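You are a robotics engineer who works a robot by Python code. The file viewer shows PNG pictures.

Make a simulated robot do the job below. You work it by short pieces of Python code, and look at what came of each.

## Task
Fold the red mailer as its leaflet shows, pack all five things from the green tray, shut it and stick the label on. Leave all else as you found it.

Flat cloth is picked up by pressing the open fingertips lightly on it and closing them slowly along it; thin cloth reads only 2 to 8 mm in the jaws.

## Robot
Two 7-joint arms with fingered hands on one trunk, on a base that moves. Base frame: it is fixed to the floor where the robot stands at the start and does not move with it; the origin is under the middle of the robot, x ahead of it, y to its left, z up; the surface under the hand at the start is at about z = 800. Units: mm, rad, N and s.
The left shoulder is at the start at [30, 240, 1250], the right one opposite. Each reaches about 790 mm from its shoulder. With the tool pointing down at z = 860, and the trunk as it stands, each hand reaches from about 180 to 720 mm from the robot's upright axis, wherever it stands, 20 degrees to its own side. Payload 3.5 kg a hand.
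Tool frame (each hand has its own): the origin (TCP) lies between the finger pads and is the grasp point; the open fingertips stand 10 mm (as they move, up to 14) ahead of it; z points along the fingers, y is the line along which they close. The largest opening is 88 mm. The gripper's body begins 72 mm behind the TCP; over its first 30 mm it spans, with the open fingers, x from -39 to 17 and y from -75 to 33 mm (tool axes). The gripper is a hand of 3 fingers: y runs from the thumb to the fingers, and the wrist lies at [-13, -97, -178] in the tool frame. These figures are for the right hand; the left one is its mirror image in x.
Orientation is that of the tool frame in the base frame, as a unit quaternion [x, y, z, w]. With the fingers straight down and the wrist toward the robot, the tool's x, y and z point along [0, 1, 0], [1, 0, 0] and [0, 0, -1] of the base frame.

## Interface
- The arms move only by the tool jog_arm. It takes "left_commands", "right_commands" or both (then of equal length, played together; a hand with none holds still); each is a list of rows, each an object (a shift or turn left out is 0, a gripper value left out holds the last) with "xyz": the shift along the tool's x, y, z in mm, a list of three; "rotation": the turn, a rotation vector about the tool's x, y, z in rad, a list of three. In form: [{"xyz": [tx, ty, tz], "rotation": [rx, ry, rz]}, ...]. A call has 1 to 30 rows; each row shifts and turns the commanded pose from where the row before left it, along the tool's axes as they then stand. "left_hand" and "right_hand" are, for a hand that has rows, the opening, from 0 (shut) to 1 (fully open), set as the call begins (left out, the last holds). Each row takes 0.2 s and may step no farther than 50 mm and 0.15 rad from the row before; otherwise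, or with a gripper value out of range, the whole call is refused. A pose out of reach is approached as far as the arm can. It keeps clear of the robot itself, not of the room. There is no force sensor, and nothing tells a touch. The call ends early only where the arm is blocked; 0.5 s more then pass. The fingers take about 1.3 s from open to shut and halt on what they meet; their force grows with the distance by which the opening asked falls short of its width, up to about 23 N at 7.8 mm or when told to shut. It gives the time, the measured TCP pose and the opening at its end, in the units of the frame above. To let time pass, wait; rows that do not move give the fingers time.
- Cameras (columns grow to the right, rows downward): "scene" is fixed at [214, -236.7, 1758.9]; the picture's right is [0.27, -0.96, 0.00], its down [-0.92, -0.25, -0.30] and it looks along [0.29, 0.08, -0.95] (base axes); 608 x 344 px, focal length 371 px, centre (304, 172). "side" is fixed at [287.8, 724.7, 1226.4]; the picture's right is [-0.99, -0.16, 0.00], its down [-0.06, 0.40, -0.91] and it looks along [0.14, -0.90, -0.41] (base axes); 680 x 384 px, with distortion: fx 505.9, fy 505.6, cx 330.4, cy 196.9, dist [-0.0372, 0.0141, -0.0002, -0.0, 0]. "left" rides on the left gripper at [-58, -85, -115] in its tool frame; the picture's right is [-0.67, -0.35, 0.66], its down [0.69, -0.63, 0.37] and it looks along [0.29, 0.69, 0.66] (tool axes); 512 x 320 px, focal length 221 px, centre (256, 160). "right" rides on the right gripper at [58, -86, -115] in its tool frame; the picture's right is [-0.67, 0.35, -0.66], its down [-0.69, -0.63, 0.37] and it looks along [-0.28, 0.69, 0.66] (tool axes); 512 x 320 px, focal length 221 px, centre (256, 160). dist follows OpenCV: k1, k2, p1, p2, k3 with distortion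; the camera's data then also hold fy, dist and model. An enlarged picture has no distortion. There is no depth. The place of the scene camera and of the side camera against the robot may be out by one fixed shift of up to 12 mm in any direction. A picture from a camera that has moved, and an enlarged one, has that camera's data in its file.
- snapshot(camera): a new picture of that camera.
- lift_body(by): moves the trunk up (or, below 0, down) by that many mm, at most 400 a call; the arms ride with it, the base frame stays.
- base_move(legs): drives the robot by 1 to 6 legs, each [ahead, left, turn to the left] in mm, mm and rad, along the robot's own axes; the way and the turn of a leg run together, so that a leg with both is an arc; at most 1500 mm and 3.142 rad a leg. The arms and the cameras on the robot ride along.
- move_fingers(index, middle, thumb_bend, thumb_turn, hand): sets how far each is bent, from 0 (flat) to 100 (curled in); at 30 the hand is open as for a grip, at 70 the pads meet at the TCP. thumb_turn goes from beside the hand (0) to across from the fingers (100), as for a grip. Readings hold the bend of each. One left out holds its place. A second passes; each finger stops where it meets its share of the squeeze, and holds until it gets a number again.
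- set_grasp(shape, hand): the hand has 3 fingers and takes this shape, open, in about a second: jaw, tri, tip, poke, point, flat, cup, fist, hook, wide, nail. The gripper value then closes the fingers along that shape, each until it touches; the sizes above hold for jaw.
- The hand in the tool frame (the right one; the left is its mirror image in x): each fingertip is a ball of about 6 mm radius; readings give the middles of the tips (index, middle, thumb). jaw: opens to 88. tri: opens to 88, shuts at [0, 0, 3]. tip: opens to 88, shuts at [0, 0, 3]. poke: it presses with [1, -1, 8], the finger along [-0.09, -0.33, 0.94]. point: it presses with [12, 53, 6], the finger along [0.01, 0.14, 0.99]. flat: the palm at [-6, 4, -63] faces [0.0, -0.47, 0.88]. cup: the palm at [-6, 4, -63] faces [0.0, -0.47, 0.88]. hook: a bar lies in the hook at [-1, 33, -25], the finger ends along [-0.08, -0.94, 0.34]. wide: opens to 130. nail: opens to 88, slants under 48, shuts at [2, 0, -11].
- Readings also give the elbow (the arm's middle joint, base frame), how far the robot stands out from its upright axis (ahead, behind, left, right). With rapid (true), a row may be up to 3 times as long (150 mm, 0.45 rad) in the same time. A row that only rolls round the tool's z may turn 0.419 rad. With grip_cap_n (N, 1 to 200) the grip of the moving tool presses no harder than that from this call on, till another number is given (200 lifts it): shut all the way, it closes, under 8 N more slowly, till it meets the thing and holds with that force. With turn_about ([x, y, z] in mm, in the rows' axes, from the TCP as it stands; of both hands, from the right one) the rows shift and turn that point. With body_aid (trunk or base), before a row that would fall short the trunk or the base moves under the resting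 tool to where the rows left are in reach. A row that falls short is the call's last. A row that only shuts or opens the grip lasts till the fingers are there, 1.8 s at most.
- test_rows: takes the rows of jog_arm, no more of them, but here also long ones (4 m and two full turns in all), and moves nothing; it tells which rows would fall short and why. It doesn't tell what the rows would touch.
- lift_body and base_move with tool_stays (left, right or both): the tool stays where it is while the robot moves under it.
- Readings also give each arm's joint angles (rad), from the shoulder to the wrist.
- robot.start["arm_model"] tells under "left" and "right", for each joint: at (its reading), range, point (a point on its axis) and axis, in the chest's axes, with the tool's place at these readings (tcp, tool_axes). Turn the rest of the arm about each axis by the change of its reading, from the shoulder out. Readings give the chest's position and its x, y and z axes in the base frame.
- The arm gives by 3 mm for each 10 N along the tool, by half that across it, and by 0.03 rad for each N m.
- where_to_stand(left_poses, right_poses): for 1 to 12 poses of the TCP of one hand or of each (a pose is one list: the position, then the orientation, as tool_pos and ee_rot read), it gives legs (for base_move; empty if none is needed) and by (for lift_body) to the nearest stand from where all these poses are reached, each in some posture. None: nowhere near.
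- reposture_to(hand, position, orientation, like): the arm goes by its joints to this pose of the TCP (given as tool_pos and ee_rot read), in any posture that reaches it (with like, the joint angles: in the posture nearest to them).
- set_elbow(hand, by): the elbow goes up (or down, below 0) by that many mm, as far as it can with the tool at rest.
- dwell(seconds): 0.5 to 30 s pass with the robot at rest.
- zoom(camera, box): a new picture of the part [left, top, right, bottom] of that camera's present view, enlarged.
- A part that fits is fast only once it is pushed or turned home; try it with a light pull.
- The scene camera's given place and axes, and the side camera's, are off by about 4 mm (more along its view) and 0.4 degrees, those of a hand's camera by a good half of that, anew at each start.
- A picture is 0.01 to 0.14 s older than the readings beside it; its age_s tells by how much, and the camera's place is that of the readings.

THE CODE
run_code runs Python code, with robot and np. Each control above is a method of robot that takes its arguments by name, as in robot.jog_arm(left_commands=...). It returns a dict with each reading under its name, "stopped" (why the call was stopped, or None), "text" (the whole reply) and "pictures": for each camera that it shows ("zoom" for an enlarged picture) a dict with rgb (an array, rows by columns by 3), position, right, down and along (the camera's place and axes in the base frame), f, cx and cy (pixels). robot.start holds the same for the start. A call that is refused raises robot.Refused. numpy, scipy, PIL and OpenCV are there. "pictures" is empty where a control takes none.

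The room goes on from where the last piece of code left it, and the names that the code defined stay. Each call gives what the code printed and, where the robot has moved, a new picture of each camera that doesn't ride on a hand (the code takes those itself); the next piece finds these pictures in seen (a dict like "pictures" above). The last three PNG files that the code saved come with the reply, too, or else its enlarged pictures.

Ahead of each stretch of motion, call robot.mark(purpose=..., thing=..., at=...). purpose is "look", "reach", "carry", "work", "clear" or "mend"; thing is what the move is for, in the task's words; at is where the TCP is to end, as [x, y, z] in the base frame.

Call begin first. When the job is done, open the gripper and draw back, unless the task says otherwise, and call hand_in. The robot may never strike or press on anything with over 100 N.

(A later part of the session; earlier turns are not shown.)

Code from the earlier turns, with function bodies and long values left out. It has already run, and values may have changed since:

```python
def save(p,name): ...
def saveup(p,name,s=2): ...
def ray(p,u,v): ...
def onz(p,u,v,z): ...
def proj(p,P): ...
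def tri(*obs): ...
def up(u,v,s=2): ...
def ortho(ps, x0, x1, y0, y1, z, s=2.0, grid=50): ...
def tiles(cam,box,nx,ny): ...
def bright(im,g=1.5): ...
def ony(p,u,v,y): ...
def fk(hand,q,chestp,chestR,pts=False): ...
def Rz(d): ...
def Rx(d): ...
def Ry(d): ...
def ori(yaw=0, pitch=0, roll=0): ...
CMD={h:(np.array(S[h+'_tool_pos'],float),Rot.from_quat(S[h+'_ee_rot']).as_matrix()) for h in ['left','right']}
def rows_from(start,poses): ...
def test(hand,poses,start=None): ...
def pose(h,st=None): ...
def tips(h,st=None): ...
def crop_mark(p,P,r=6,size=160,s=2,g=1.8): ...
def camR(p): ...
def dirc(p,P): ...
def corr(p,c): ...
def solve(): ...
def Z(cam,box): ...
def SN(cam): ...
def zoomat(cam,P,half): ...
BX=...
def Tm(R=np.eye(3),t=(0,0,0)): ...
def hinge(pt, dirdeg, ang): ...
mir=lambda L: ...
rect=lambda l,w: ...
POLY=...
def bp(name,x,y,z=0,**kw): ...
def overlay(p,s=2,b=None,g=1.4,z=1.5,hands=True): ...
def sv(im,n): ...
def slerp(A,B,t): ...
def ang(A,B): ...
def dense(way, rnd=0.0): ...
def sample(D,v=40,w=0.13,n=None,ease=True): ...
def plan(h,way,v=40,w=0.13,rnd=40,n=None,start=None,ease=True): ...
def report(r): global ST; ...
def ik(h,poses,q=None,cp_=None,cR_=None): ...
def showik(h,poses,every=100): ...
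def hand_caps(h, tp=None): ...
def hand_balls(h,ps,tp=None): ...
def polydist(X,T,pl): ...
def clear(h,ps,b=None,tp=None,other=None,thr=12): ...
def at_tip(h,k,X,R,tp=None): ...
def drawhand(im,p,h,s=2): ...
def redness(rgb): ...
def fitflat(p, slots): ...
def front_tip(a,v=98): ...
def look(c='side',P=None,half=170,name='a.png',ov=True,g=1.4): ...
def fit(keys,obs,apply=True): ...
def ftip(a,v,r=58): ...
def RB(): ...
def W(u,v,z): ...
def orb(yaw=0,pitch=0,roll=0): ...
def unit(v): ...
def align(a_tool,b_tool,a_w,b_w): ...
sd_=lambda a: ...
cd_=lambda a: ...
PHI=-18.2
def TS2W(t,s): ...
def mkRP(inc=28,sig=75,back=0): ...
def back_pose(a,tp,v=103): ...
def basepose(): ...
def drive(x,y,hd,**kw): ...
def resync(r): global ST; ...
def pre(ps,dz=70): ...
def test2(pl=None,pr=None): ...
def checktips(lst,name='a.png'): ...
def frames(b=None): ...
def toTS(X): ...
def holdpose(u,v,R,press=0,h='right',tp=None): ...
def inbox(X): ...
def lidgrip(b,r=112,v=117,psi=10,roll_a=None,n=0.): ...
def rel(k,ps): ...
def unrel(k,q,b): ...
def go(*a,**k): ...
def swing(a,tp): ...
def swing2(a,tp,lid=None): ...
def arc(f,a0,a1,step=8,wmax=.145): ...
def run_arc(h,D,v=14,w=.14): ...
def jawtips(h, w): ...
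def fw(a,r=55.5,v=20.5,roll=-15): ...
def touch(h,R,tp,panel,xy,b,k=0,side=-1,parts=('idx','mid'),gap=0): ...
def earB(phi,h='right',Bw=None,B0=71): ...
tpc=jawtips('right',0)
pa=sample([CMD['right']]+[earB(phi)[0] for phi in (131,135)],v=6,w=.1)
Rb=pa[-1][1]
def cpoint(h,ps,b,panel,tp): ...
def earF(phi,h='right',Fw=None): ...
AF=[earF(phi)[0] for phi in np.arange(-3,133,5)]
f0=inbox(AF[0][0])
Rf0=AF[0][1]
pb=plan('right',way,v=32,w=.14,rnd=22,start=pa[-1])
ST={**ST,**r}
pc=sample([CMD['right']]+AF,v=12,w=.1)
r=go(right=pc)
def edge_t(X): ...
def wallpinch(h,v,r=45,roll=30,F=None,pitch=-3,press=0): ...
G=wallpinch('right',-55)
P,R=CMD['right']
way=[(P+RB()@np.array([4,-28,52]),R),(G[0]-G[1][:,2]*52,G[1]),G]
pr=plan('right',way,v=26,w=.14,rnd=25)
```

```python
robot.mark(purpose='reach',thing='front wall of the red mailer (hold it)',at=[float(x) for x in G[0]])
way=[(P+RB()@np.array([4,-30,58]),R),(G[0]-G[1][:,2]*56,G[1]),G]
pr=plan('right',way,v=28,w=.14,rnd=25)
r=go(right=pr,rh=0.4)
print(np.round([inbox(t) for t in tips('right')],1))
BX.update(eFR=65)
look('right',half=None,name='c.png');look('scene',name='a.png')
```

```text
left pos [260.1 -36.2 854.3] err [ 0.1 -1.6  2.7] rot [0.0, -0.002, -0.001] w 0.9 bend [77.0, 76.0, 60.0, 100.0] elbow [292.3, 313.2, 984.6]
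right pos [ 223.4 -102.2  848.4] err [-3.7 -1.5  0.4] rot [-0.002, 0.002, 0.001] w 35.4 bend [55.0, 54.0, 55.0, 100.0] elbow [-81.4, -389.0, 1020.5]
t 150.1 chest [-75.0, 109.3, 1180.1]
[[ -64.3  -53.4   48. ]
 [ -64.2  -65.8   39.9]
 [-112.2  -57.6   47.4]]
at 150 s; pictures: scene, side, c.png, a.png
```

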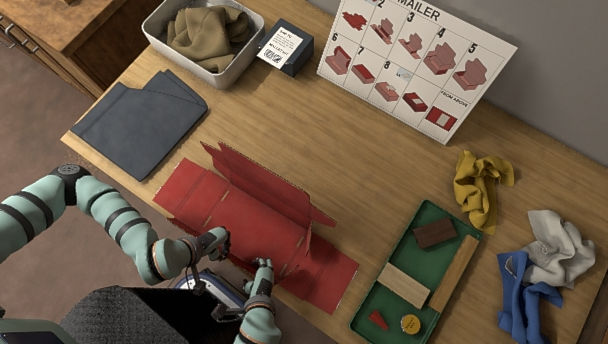

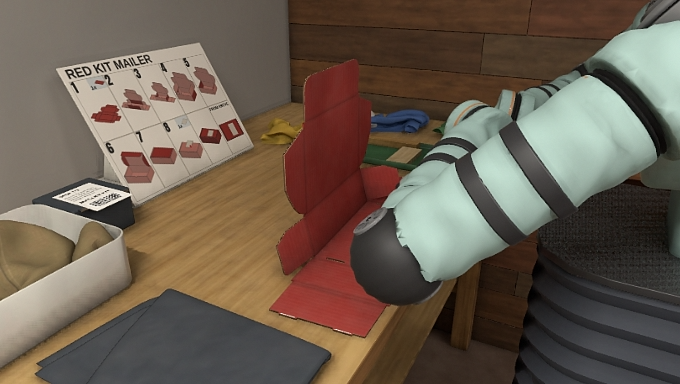

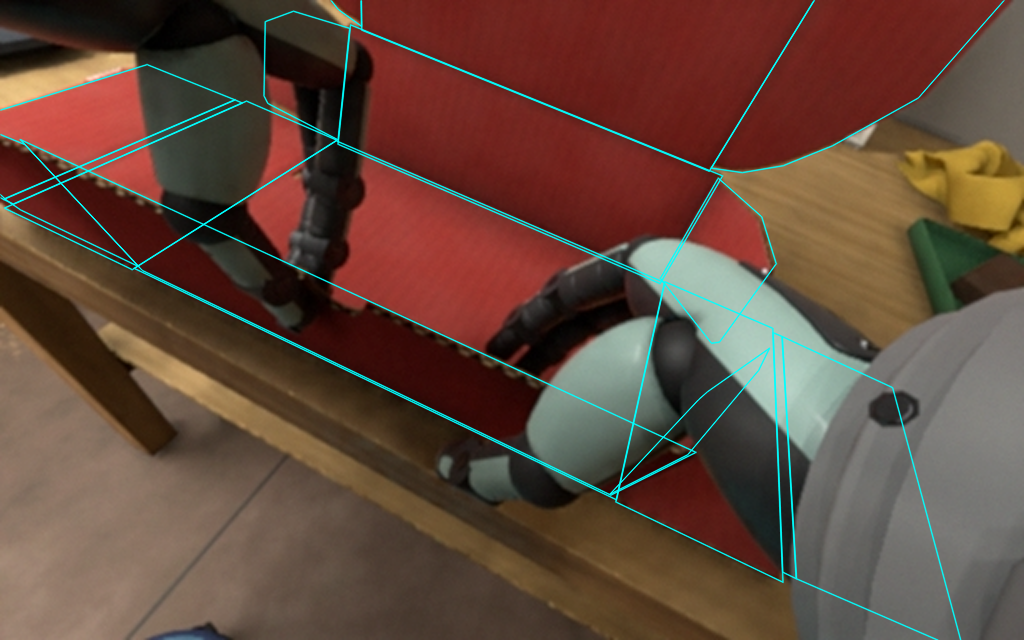

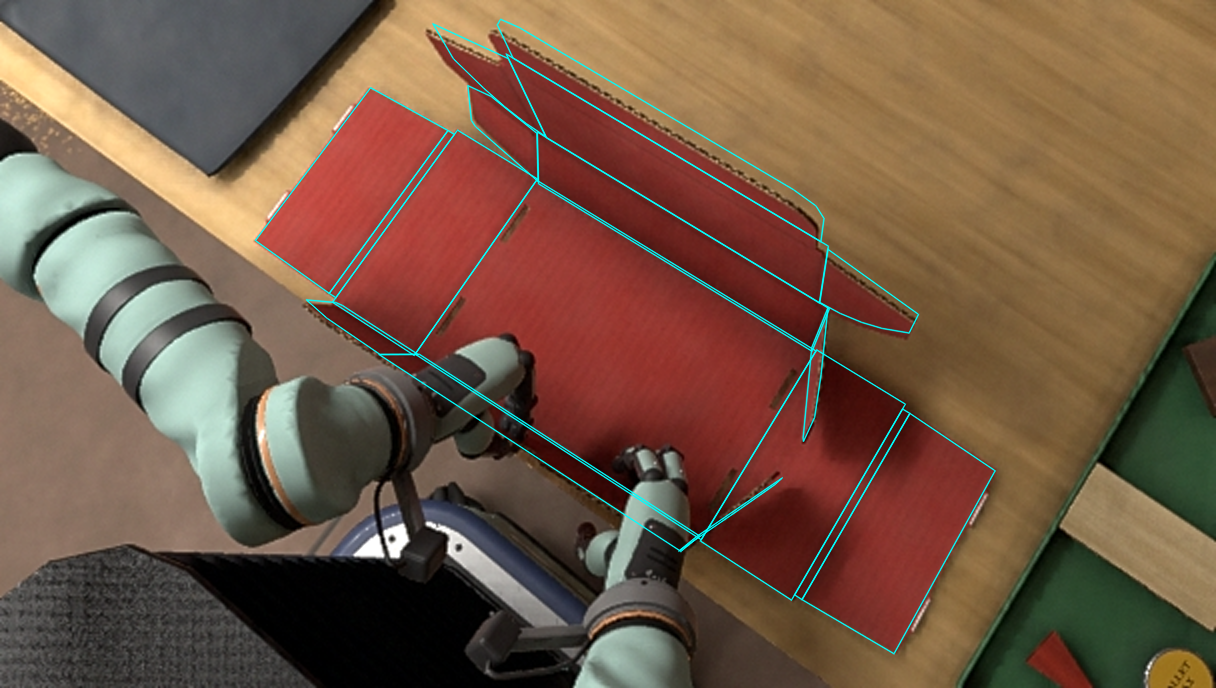

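```python
P,R=CMD['right'];G2=(P+RB()@np.array([3,0,0]),R)
r=go(right=[G2]*5,rh=0.0)
print(ST['right_fingertips'],np.round([inbox(t) for t in tips('right')],1))
BX.update(eFR=68,lid=17)
tpl=jawtips('left',36)
def earFT(phi,h='left',Fw=None):
    g=1 if h=='right' else -1;e='eFR' if h=='right' else 'eFL';tp=jawtips(h,36)
    R=orb(g*np.interp(phi,[0,50,132],[0,12,48]),np.interp(phi,[0,132],[0,2]),g*np.interp(phi,[0,60,130],[26,34,36]))
    b={'F':BX['F'] if Fw is None else Fw,e:phi}
    ps,d,nm=touch(h,R,tp,e,(np.interp(phi,[0,90],[55,54]),-g*38),b,k=2,parts=('th',))
    return ps,b,d,nm
def touch(h,R,tp,panel,xy,b,k=0,side=-1,parts=('idx','mid'),gap=0):
    T=frames({**BX,**b})[panel];n=T[:3,2]*side
    X=(T@np.array([xy[0],xy[1],0,1.]))[:3];ref=np.array(tp[k]) if np.isscalar(k) else np.mean([tp[i] for i in k],0)
    P0=X-R@ref
    B_,r_,N_=hand_balls(h,(P0,R),tp);m=np.array([nm.startswith(parts) for nm in N_])
    for d in np.arange(45,0,-.25):
        dd=polydist(B_[m]+n*d,T,POLY[panel])-r_[m]
        if dd.min()<=gap: break
    return (P0+n*d,R),d,N_[m][np.argmin(dd)]
for phi in (0,20,45,70,90,110,135):
    ps,b,d,nm=earFT(phi)
    print(phi,np.round(inbox(ps[0])),d,cpoint('left',ps,b,'eFL',tpl),'|',clear('left',ps,b,tpl,other=('right',CMD['right']),thr=20))
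AL=[earFT(phi)[0] for phi in np.arange(0,136,5)]
P,R=CMD['left'];l0=inbox(AL[0][0])
way=[(P+RB()@np.array([-9,12,0]),R),(W(l0[0]-14,l0[1]-30,l0[2]+8),AL[0][1]),(W(l0[0]-4,l0[1],l0[2]),AL[0][1])]
pl=[CMD['left']]*2+plan('left',way,v=32,w=.14,rnd=20)
for p in pl: print(np.round(inbox(p[0])),clear('left',p,tp=tpl,thr=10))
print(test2(pl=pl+sample([pl[-1]]+AL,v=12,w=.1)))
for q in ik('left',pl[::3]+AL[::5]): print(np.round(q[0],2),np.round(q[1]),np.round(q[2]),round(q[3],3))
```

```text
left pos [260.1 -36.1 854.2] err [ 0.1 -1.5  2.6] rot [0.0, -0.002, -0.001] w 0.9 bend [77.0, 76.0, 60.0, 100.0] elbow [292.3, 313.2, 984.6]
right pos [ 227.5 -103.   847.8] err [-2.5 -1.5 -0.2] rot [-0.002, 0.002, 0.001] w 7.1 bend [66.0, 69.0, 66.0, 100.0] elbow [-80.2, -385.4, 1020.8]
t 151.5 chest [-74.8, 109.3, 1180.1]
[[5.1, 10.8, 3.5], [-9.0, 6.7, 3.9], [-0.5, -10.0, 2.6]] [[-72.3 -52.2  46.7]
 [-76.8 -64.3  39.6]
 [-93.2 -57.5  45.8]]
0 [-66. 177.  41.] 7.75 (np.str_('th3'), [55.0, 38.0, -8.0]) | eFL:th3 -0.1
20 [-47. 174.  45.] 7.75 (np.str_('th3'), [55.0, 38.0, -8.0]) | eFL:th3 -0.2
45 [-26. 162.  48.] 7.75 (np.str_('th3'), [54.0, 38.0, -8.0]) | eFL:th3 -0.2
70 [-12. 140.  51.] 7.75 (np.str_('th3'), [54.0, 38.0, -8.0]) | eFL:th3 -0.2
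90 [ -7. 118.  52.] 7.75 (np.str_('th3'), [54.0, 38.0, -8.0]) | eFL:th3 -0.2
110 [-10.  96.  52.] 7.75 (np.str_('th3'), [54.0, 38.0, -8.0]) | eFL:th3 -0.1
135 [-22.  71.  51.] 7.75 (np.str_('th3'), [54.0, 38.0, -8.0]) | eFL:th3 -0.2
[-71.  16.  52.] F:th2 1.0
[-71.  16.  52.] F:th2 1.0
[-78.  31.  52.] F:th2 8.7
[-80.  58.  51.] 
[-80.  86.  50.] 
[-80. 113.  50.] 
[-79. 141.  49.] 
[-73. 167.  44.] eFL:th3 6.7
[-70. 177.  41.] eFL:th3 3.8
every row is in reach
[ 0.8  0.5 -1.2  2.1  0.9 -2.   2.4] [292. 314. 984.] [ 196.   47. 1026.] 0.0
[ 0.8  0.7 -1.2  2.3  0.8 -1.9  2.3] [290. 368. 989.] [ 198.   98. 1021.] 0.0
[ 0.6  1.  -1.2  2.4  0.5 -1.4  2.2] [ 271.  478. 1037.] [ 218.  198. 1005.] 0.0
[ 0.6  1.2 -1.2  2.4  0.4 -1.2  2.2] [ 262.  509. 1066.] [241. 231. 996.] 0.0
[ 0.7  1.2 -1.2  2.3  0.5 -0.9  2.1] [ 273.  508. 1085.] [276. 236. 994.] 0.0
[ 0.8  1.2 -1.2  2.2  0.5 -0.7  1.9] [ 287.  496. 1095.] [309. 229. 991.] 0.0
[ 1.   1.2 -1.4  2.   0.7 -0.4  1.6] [ 315.  467. 1116.] [344. 211. 989.] 0.0
[ 1.2  1.1 -1.7  1.9  0.8 -0.2  1.4] [ 345.  421. 1149.] [367. 184. 988.] 0.0
[ 1.5  0.9 -2.   1.8  0.9  0.1  1.2] [ 366.  356. 1191.] [381. 156. 985.] 0.0
at 152 s; pictures: scene, side
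```

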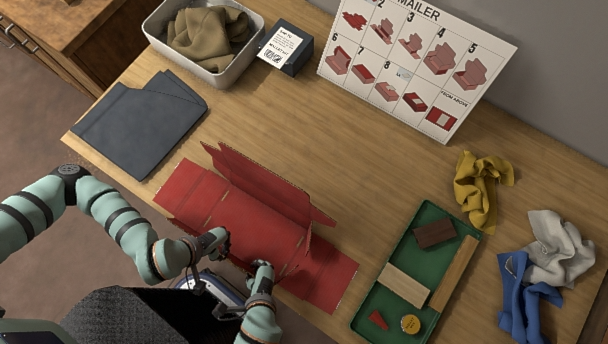

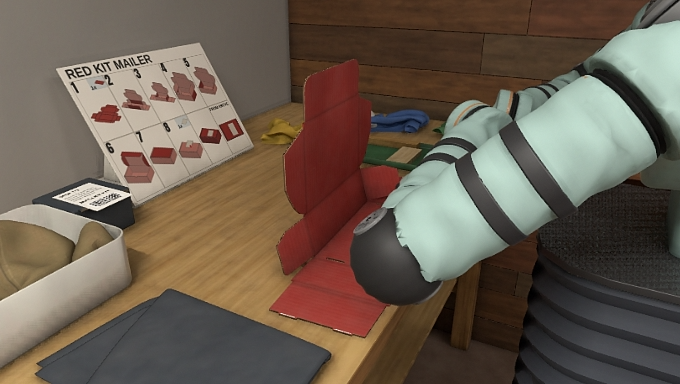

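```python
def earFT(phi,h='left',Fw=None):
    g=1 if h=='right' else -1;e='eFR' if h=='right' else 'eFL';tp=jawtips(h,36)
    R=orb(g*np.interp(phi,[0,50,135],[0,10,37]),np.interp(phi,[0,132],[0,-3]),g*np.interp(phi,[0,60,130],[26,33,36]))
    b={'F':BX['F'] if Fw is None else Fw,e:phi}
    ps,d,nm=touch(h,R,tp,e,(np.interp(phi,[0,90],[56,54]),-g*38),b,k=2,parts=('th',))
    return ps,b,d,nm
ps,b,d,nm=earFT(135);print(d,cpoint('left',ps,b,'eFL',tpl))
AL=[earFT(phi)[0] for phi in np.arange(0,136,5)]
P,R=CMD['right'];GH=(P+[0,0,-7.5],R)
robot.mark(purpose='reach',thing='front left ear of the red mailer',at=[float(x) for x in pl[-1][0]])
r=go(left=pl,right=plan('right',[GH],v=2.5,n=3),lh=0.4)
print(ST['right_fingertips'],np.round([inbox(t) for t in tips('right')],1))
print(ST['left_fingertips'],np.round([inbox(t) for t in tips('left')],1))
look('left',half=None,name='c.png');look('scene',name='a.png')
```

```text
7.75 (np.str_('th3'), [54.0, 38.0, -8.0])
left pos [304.9 119.7 842.4] err [-0.2 -0.   1.1] rot [-0.0, -0.003, -0.003] w 36.7 bend [55.0, 55.0, 53.0, 100.0] elbow [257.6, 514.7, 1063.6]
right pos [ 227.1 -101.9  845. ] err [-2.9 -0.4  4.5] rot [-0.001, -0.003, 0.003] w 1.0 bend [72.0, 70.0, 70.0, 100.0] elbow [-80.7, -385.4, 1017.7]
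t 153.9 chest [-75.0, 109.5, 1178.8]
[[4.7, 3.1, 2.3], [-9.1, 5.6, 3.3], [-0.3, -6.6, 1.8]] [[-80.7 -52.2  45.2]
 [-78.5 -63.7  37.3]
 [-90.5 -56.8  43.6]]
[[-5.5, 22.7, 3.2], [9.6, 22.9, 2.9], [0.0, -23.9, 2.0]] [[-47.5 170.6  42. ]
 [-47.2 184.3  35.7]
 [-94.1 176.2  40.5]]
at 154 s; pictures: scene, side, c.png, a.png
```

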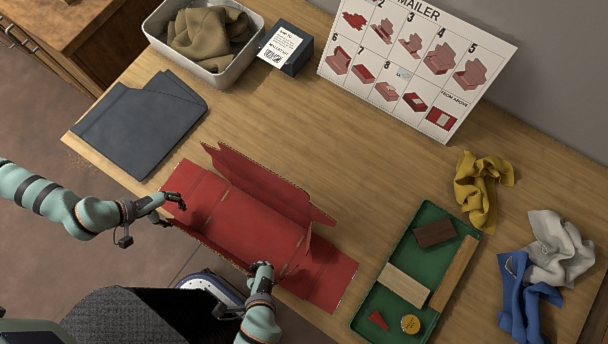

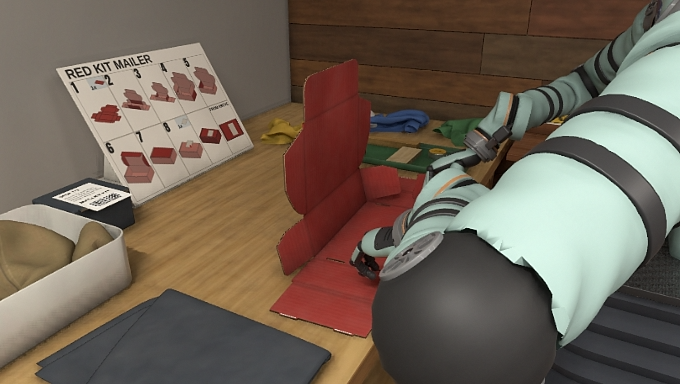

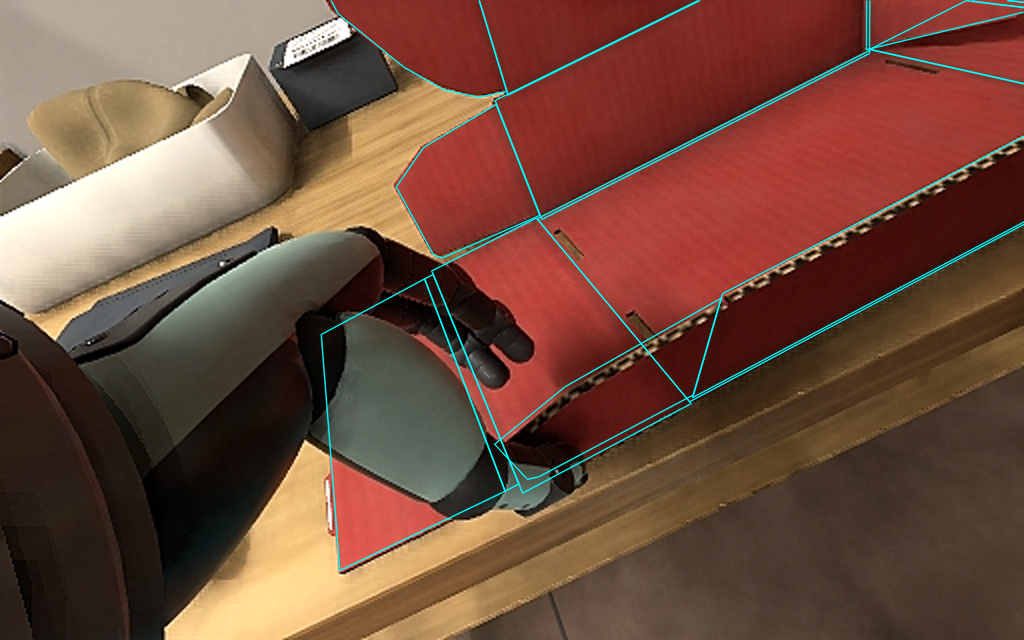

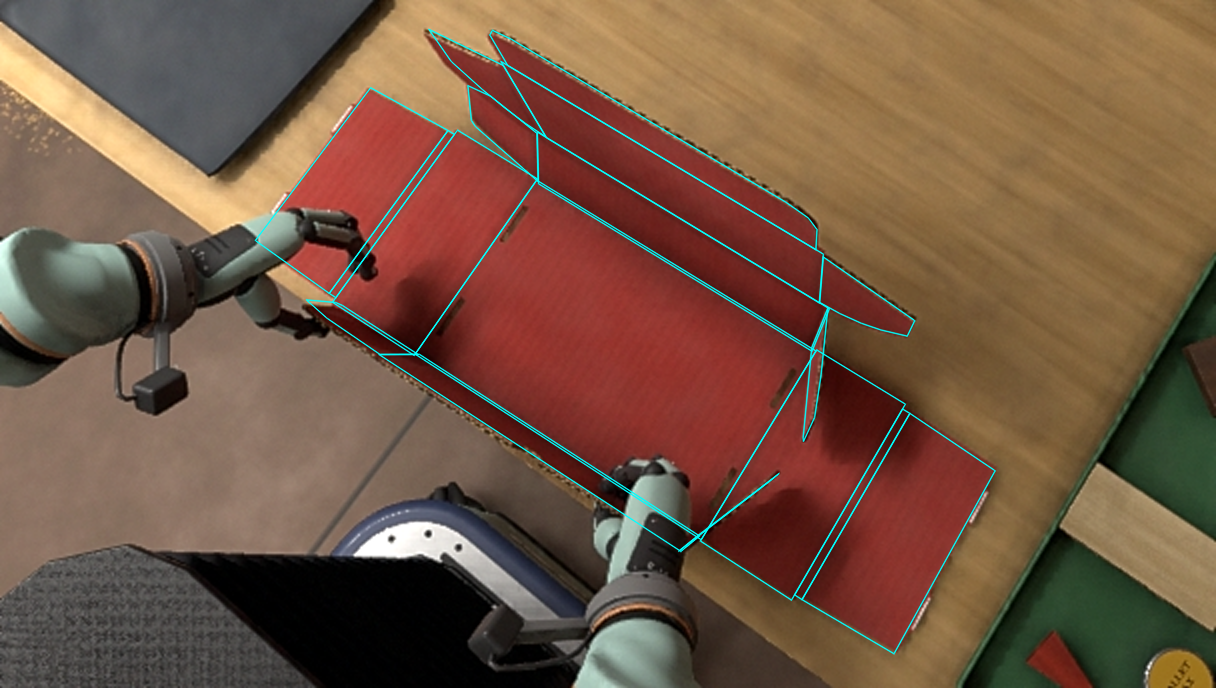

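```python
robot.mark(purpose='work',thing='front left ear of the red mailer',at=[float(x) for x in AL[-1][0]])
P,R=CMD['right'];GH=(P+[0,0,-2],R)
pc=[CMD['left']]+sample([CMD['left']]+AL,v=11,w=.1)
r=go(left=pc,right=[GH])
print(ST['left_fingertips'],np.round([inbox(t) for t in tips('left')],1))
BX['eFL']=135
look('left',half=None,name='c.png');look('scene',name='a.png');look('right',half=None,name='b.png')
```

```text
left pos [324.4   8.3 848.9] err [-1.7  1.2  0.4] rot [0.005, 0.002, 0.002] w 35.7 bend [55.0, 55.0, 54.0, 100.0] elbow [356.2, 387.7, 1150.0]
right pos [ 228.9 -103.7  845.5] err [-1.1 -2.2  7. ] rot [0.0, -0.005, 0.006] w 0.9 bend [71.0, 70.0, 70.0, 100.0] elbow [-77.7, -385.5, 1021.0]
t 158.2 chest [-74.5, 109.2, 1179.1]
[[-5.5, 22.7, 3.2], [9.6, 22.9, 2.9], [0.0, -23.9, 2.0]] [[ -6.3  56.6  48.2]
 [  0.9  66.7  39.6]
 [-40.6  88.8  48.7]]
at 158 s; pictures: scene, side, c.png, a.png, b.png
```

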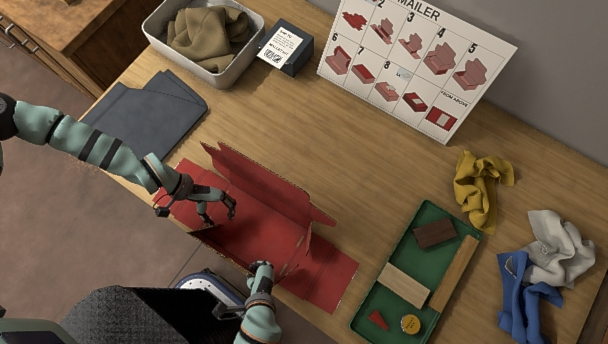

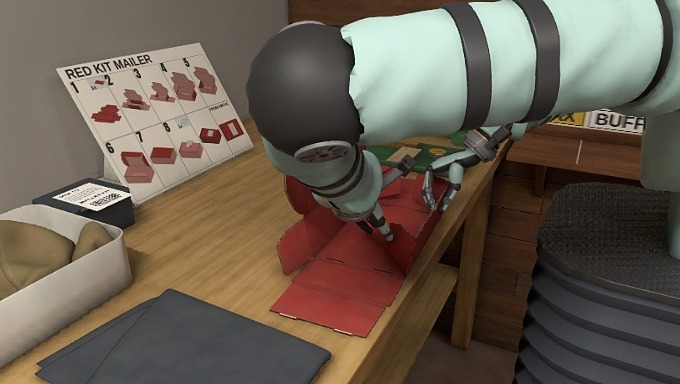

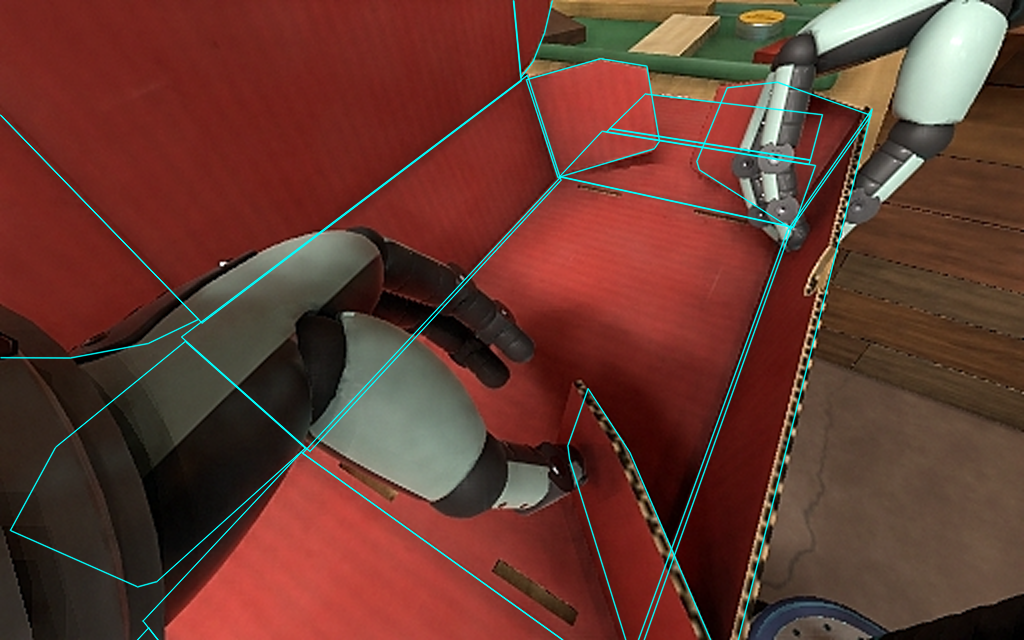

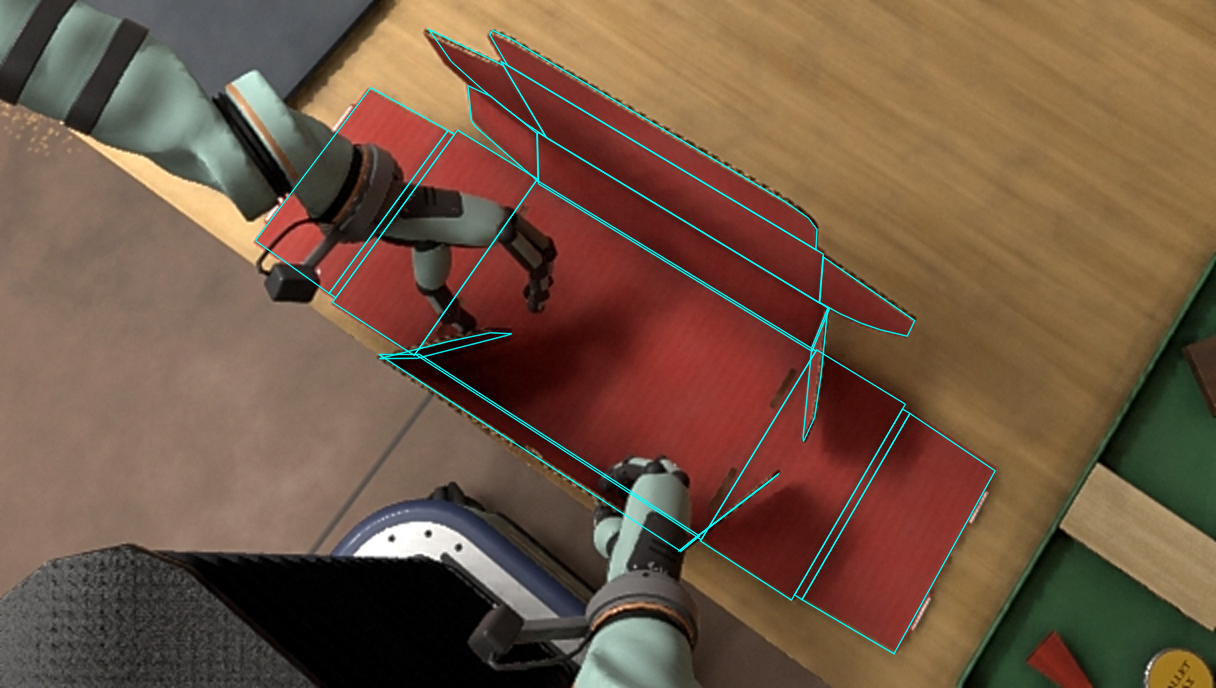

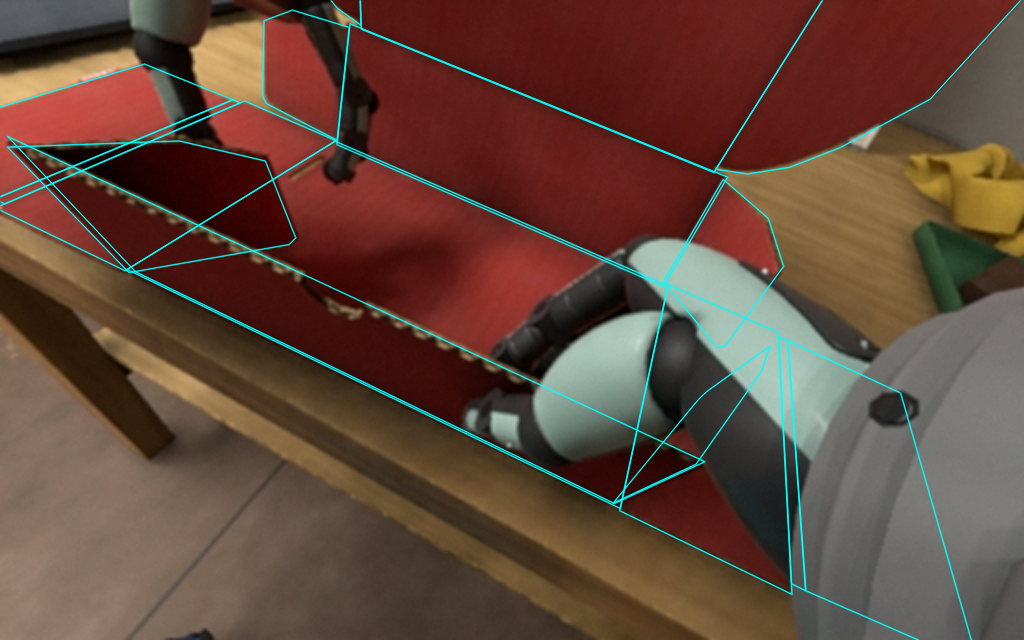

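```python
fit(['eBL'],[('c','eBL',(72,-54),(60,440))],apply=False) if False else None
BX['eBL']=-11
AB=[earB(phi,'left',B0=73)[0] for phi in np.arange(-12,136,5)]
R0e=AB[0][1];a0=inbox(AB[0][0]);P,R=CMD['left']
way=[(W(-9,120,52),slerp(R,R0e,.3)),(W(2,200,46),slerp(R,R0e,.8)),(W(a0[0]+5,a0[1]+44,a0[2]+13),R0e),(W(a0[0]+5,a0[1],a0[2]+.5),R0e)]
pl=plan('left',way,v=32,w=.14,rnd=24)
for i,p in enumerate(pl): print(np.round(inbox(p[0])),clear('left',p,{'eFL':68 if i>2 else 135},tp=tpl,thr=8))
# box move
def moved(dth,dt,pivot):
    Q=Rz(dth);d=Rz(PHI if abs(PHI)>1 else np.degrees(PHI))@np.array([dt,0,0.])
    f=lambda ps:(pivot+Q@(ps[0]-pivot)+d,Q@ps[1])
    c=f((W(0,0,0),np.eye(3)))[0]
    return f,{'x':c[0],'y':c[1],'th':BX['th']+np.radians(dth)}
H=W(-76.5,-55,0)
f,nb=moved(7,-13,H);old=dict(BX);BX.update(nb)
print(nb,'margins',edge_t(bp('iL',71,70.5)),edge_t(bp('iL',50,71)),edge_t(W(-76.5,122.7,0)),edge_t(W(-76.5,-55,0)),toTS(bp('iL',75,-70)))
AB2=[earB(phi,'left',B0=73)[0] for phi in np.arange(-12,136,5)]
for phi in (20,45,70,90,110,135):
    ps,b,d,nm=earB(phi,'left');print(phi,clear('left',ps,{**b,'eFL':68},tpl,thr=8))
BX.update(old)
print(test2(pl=pl+plan('left',[f(pl[-1])],v=12,start=pl[-1])+sample([f(pl[-1])]+AB2,v=12)))
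for q in ik('left',pl[::2]+AB2[::5]): print(np.round(q[0],2),np.round(q[1]),np.round(q[2]),round(q[3],3))
```

```text
[-15.  92.  50.] 
[ -9. 122.  51.] 
[ -5. 152.  50.] 
[ -0. 182.  47.] 
[ 19. 204.  44.] 
[ 47. 212.  40.] 
[ 77. 216.  35.] 
[ 84. 190.  26.] eBL:idx3 2.9
[ 84. 178.  23.] eBL:idx1 5.0; table:mid3 5.1
{'x': np.float64(306.60307015230103), 'y': np.float64(-55.18173123971847), 'th': np.float64(-0.15759544610023596)} margins -32.71949559849131 -29.866293145255185 -14.577636979120456 13.742765343835089 [333.3 328.6 801.5]
20 eBL:idx3 -1.1; oL:mid3 4.3; table:mid3 7.3
45 eBL:idx3 -0.8; oL:mid3 6.6
70 eBL:idx3 -0.4; eFL:th3 -0.6
90 eBL:idx3 -0.0; eFL:th3 -7.8
110 eBL:idx3 0.3; eFL:th2 -8.6
135 base:mid3 7.9; eBL:idx2 0.5; eFL:th1 0.1
every row is in reach
[ 1.2  1.1 -1.6  1.9  1.1 -0.2  1.3] [ 347.  413. 1138.] [363. 169. 988.] 0.0
[ 0.9  1.2 -1.3  2.   0.8 -0.3  1.5] [ 302.  484. 1109.] [358. 235. 977.] 0.0
[ 0.6  1.3 -1.1  2.   0.7 -0.2  1.6] [ 266.  519. 1092.] [364. 282. 962.] 0.0
[ 0.7  1.2 -1.2  1.8  0.8 -0.2  1.6] [ 286.  495. 1090.] [410. 277. 950.] 0.0
[ 0.7  1.1 -1.1  1.7  0.8 -0.3  1.6] [ 286.  473. 1054.] [405. 238. 937.] 0.0
[ 0.3  1.  -0.8  1.9  0.6 -0.5  1.8] [ 224.  510. 1015.] [345. 261. 937.] 0.0
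[ 0.3  1.1 -0.7  2.   0.5 -0.5  1.8] [ 206.  524. 1015.] [321. 272. 936.] 0.0
[ 0.2  1.1 -0.7  2.1  0.5 -0.5  1.8] [ 194.  529. 1012.] [302. 275. 935.] 0.0
[ 0.2  1.  -0.7  2.1  0.4 -0.5  1.8] [ 189.  527. 1004.] [288. 267. 933.] 0.0
[ 0.2  1.  -0.8  2.1  0.5 -0.5  1.8] [197. 516. 998.] [284. 250. 934.] 0.0
[ 0.3  1.  -0.8  2.1  0.5 -0.5  1.8] [214. 500. 995.] [291. 230. 934.] 0.0
at 158 s; pictures: scene, side
```

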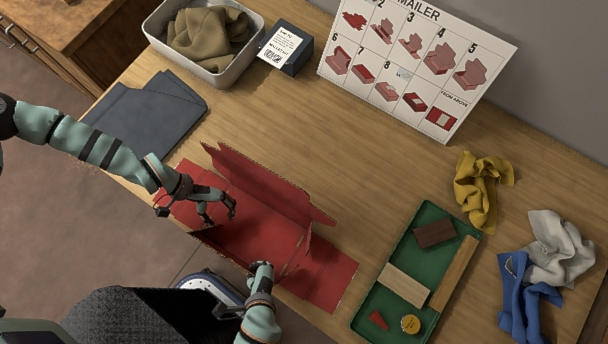

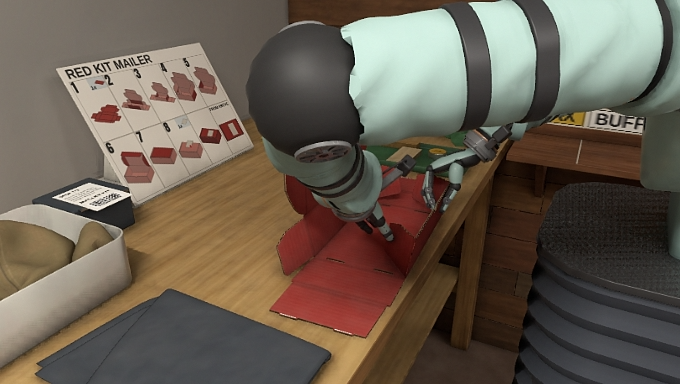

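```python
def earB(phi,h='right',Bw=None,B0=71,w=45):
    g=1 if h=='right' else -1;e='eBR' if h=='right' else 'eBL';tp=jawtips(h,w)
    Bw=np.interp(phi,[-12,35],[B0,83]) if Bw is None else Bw
    R=orb(g*np.interp(phi,[0,70,130],[0,5,12]),-3,g*np.interp(phi,[0,60,130],[48,52,52]))
    b={'B':Bw,e:phi}
    hh=np.interp(phi,[-12,0,20,130],[27,21.5,21,21])
    ps,d,nm=touch(h,R,tp,e,(54,g*hh),b)
    return ps,b,d,nm
AB0=earB(-11,'left',B0=73)[0];a0=inbox(AB0[0]);P,R=CMD['left']
way=[(W(-9,120,52),slerp(R,R0e,.3)),(W(0,202,46),slerp(R,R0e,.8)),(W(a0[0]+5,a0[1]+46,a0[2]+13),R0e),(W(a0[0]+5,a0[1],a0[2]+.5),R0e)]
pl=plan('left',way,v=32,w=.14,rnd=24)
robot.mark(purpose='reach',thing='back left ear of the red mailer',at=[float(x) for x in pl[-1][0]])
P,R=CMD['right'];GU=(P+[0,0,9],R)
pr=[CMD['right']]*(len(pl)-3)+plan('right',[GU],v=3.1,ease=False)
r=go(left=pl,right=pr,lh=0.5)
print(ST['left_fingertips'],np.round([inbox(t) for t in tips('left')],1))
BX['eFL']=68
look('left',half=None,name='c.png');look('scene',name='a.png')
```

```text
left pos [451.7  77.5 822.4] err [ 0.8 -1.5  0. ] rot [0.001, -0.0, -0.001] w 44.3 bend [50.0, 50.0, 50.0, 100.0] elbow [281.5, 473.2, 1051.1]
right pos [ 227.1 -101.9  848.3] err [-2.9 -0.4  0.8] rot [-0.003, 0.001, 0.0] w 0.0 bend [71.0, 69.0, 70.0, 100.0] elbow [-79.7, -386.0, 1018.5]
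t 161.1 chest [-73.5, 110.3, 1178.5]
[[-5.1, 28.4, 3.7], [8.9, 27.6, 2.6], [0.1, -28.5, 2.5]] [[111.  170.8  22.2]
 [109.7 181.   12.6]
 [ 54.  175.2  22.1]]
at 161 s; pictures: scene, side, c.png, a.png
```

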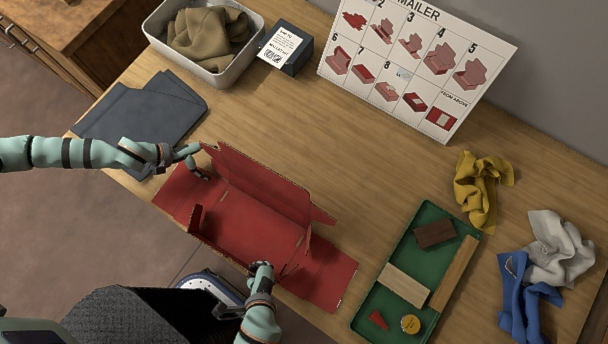

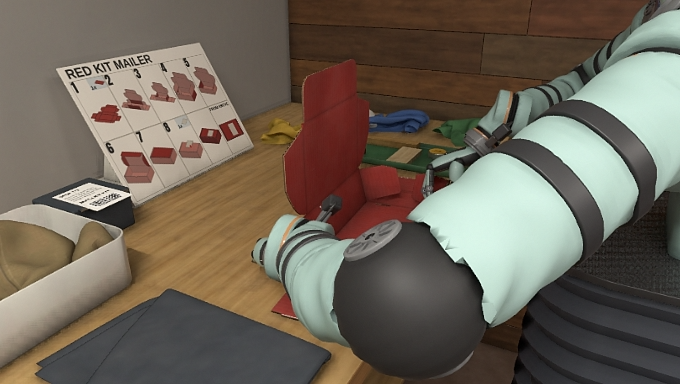

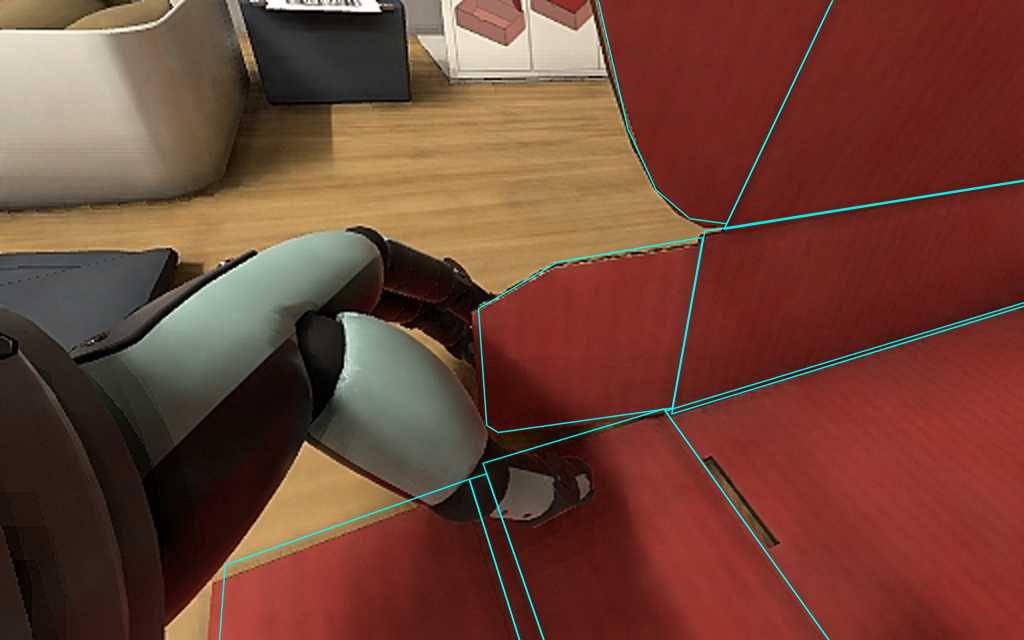

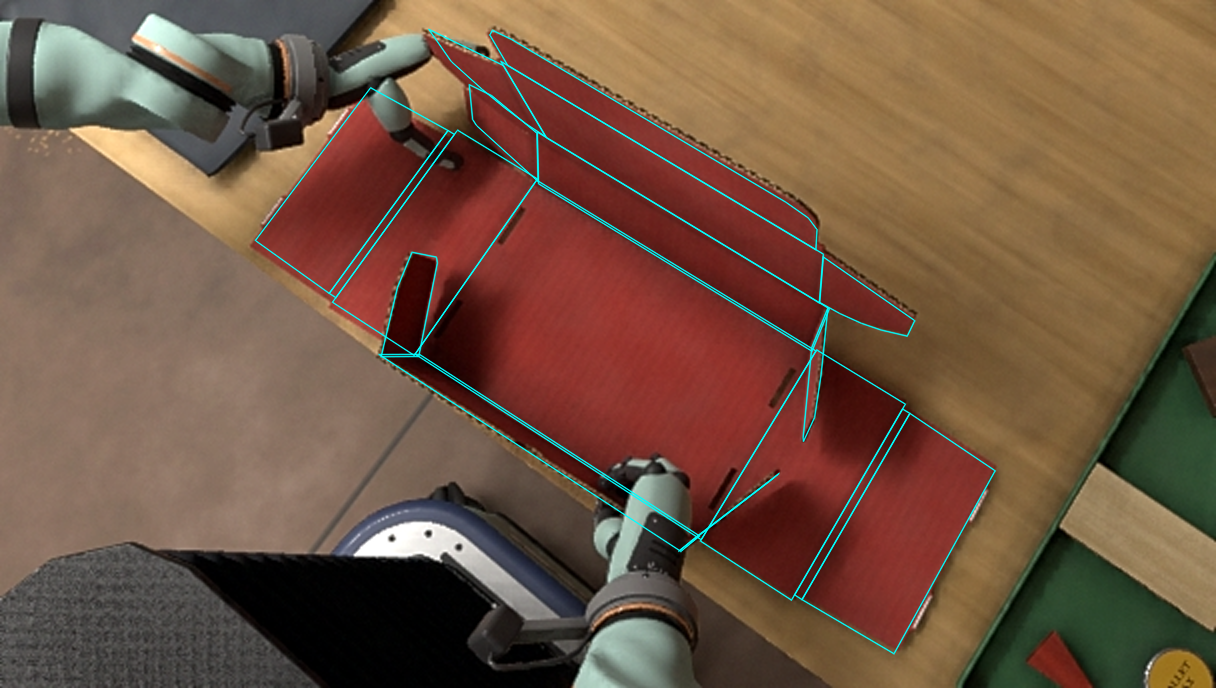

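```python
f,nb=moved(7,-12,H)
P,R=CMD['right'];GU=(P+[0,0,1.0],R);GR=f(GU);GL=f(AB0)
robot.mark(purpose='work',thing='red mailer (turn it so its left flap overhangs the table edge)',at=[float(x) for x in GL[0]])
n=6
pl=plan('left',[GL],n=n,v=50);pr=plan('right',[GU,GR],n=n,rnd=0,v=50)
pr+=[pr[-1]]+plan('right',[(GR[0]+[0,0,-10],GR[1])],v=3.4,ease=False,start=GR)
r=go(left=pl,right=pr)
BX.update(nb)
print(np.round([inbox(t) for t in tips('right')],1))
look('left',half=None,name='c.png');look('scene',name='a.png');look('right',half=None,name='b.png')
```

```text
left pos [410.  109.2 822.9] err [-0.9  0.7  1. ] rot [0.002, 0.001, -0.004] w 44.3 bend [50.0, 50.0, 50.0, 100.0] elbow [225.1, 513.3, 1021.4]
right pos [216.8 -99.6 845.1] err [-1.8 -1.3  6.6] rot [-0.0, -0.007, 0.001] w 0.0 bend [71.0, 70.0, 70.0, 100.0] elbow [-79.1, -393.2, 1037.2]
t 163.3 chest [-74.4, 109.8, 1179.2]
[[-77.9 -52.   45.1]
 [-77.3 -63.4  38.6]
 [-87.6 -57.1  43.2]]
at 163 s; pictures: scene, side, c.png, a.png, b.png
```

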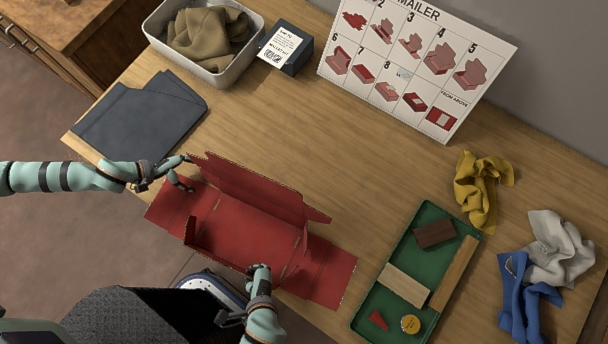

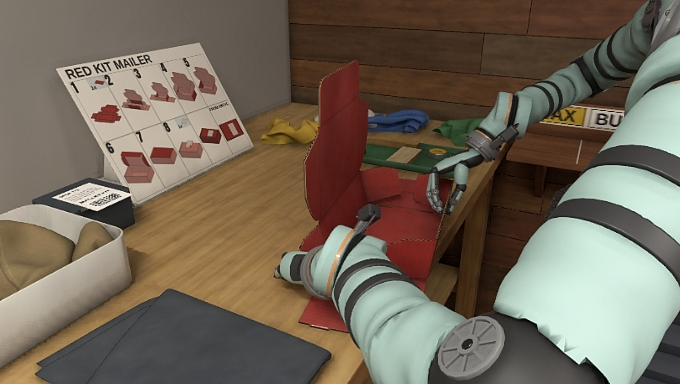

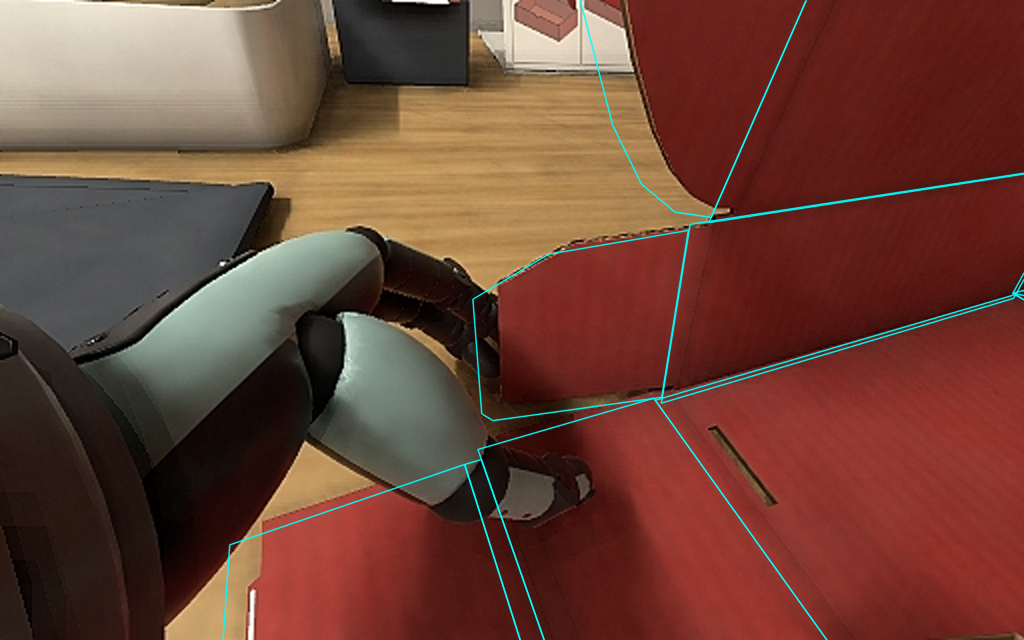

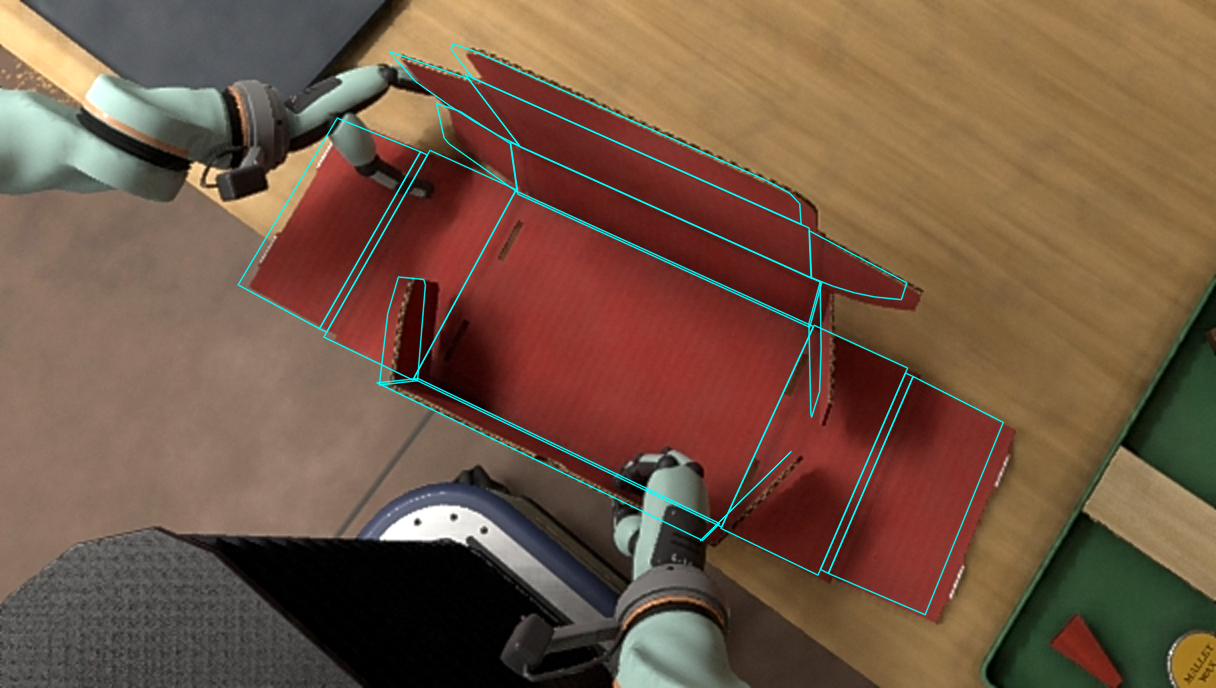

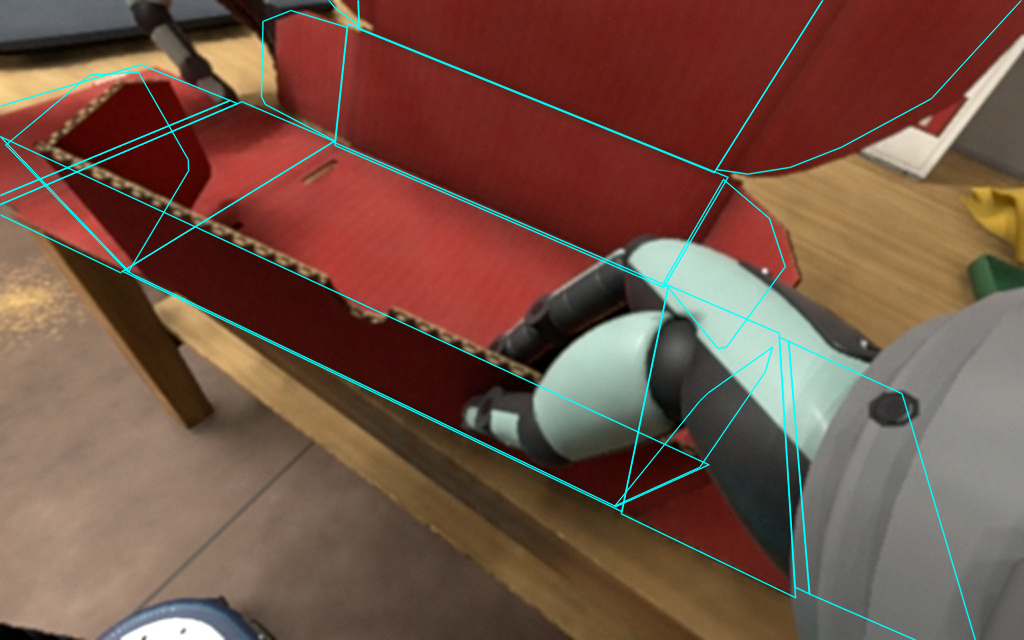

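```python
obs=[('a','iR',(71,70.5),(1014,430)),('a','iR',(71,-70.5),(938,622)),('a','iL',(71,70.5),(248,290)),('c','iL',(71,-70.5),(262,521)),('c','base',(40.7,117),(742,466)),('a','base',(40.7,117),(510,241)),('b','base',(40.7,117),(320,172))]
fit(['x','y','th','rl','pt'],obs,apply=False)
fit(['x','y','th'],obs)
fit(['F'],[('b','F',(73,-120.3),(40,148)),('a','F',(73,-120.3),(390,384))])
print('margins',edge_t(bp('iL',71,70.5)),edge_t(bp('iL',50,71)),edge_t(W(-76.5,122.7,0)),edge_t(W(-76.5,-48,0)))
print(np.round([inbox(t) for t in tips('right')],1),np.round([inbox(t) for t in tips('left')],1))
look('left',half=None,name='c.png');look('scene',name='a.png');look('side',name='b.png')
```

```text
{'x': 305.9, 'y': -65.1, 'th': -0.1611, 'rl': 0.5, 'pt': 0.1} res mm [0.7 1.  1.5 1.9 2.1 0.4 0.9]
{'x': 306.1, 'y': -64.6, 'th': -0.1625} res mm [0.7 1.4 1.9 2.6 1.  0.5 0.9]
{'F': 82.2} res mm [3.3 0.5]
margins -28.970554669307887 -26.21866376395991 -11.559011299555891 14.825373624187876
[[-77.7 -43.2  45.1]
 [-77.  -54.6  38.6]
 [-87.4 -48.4  43.2]] [[102.8 182.1  22.7]
 [101.5 192.3  13.1]
 [ 45.8 186.5  22.7]]
at 163 s; pictures: c.png, a.png, b.png
```

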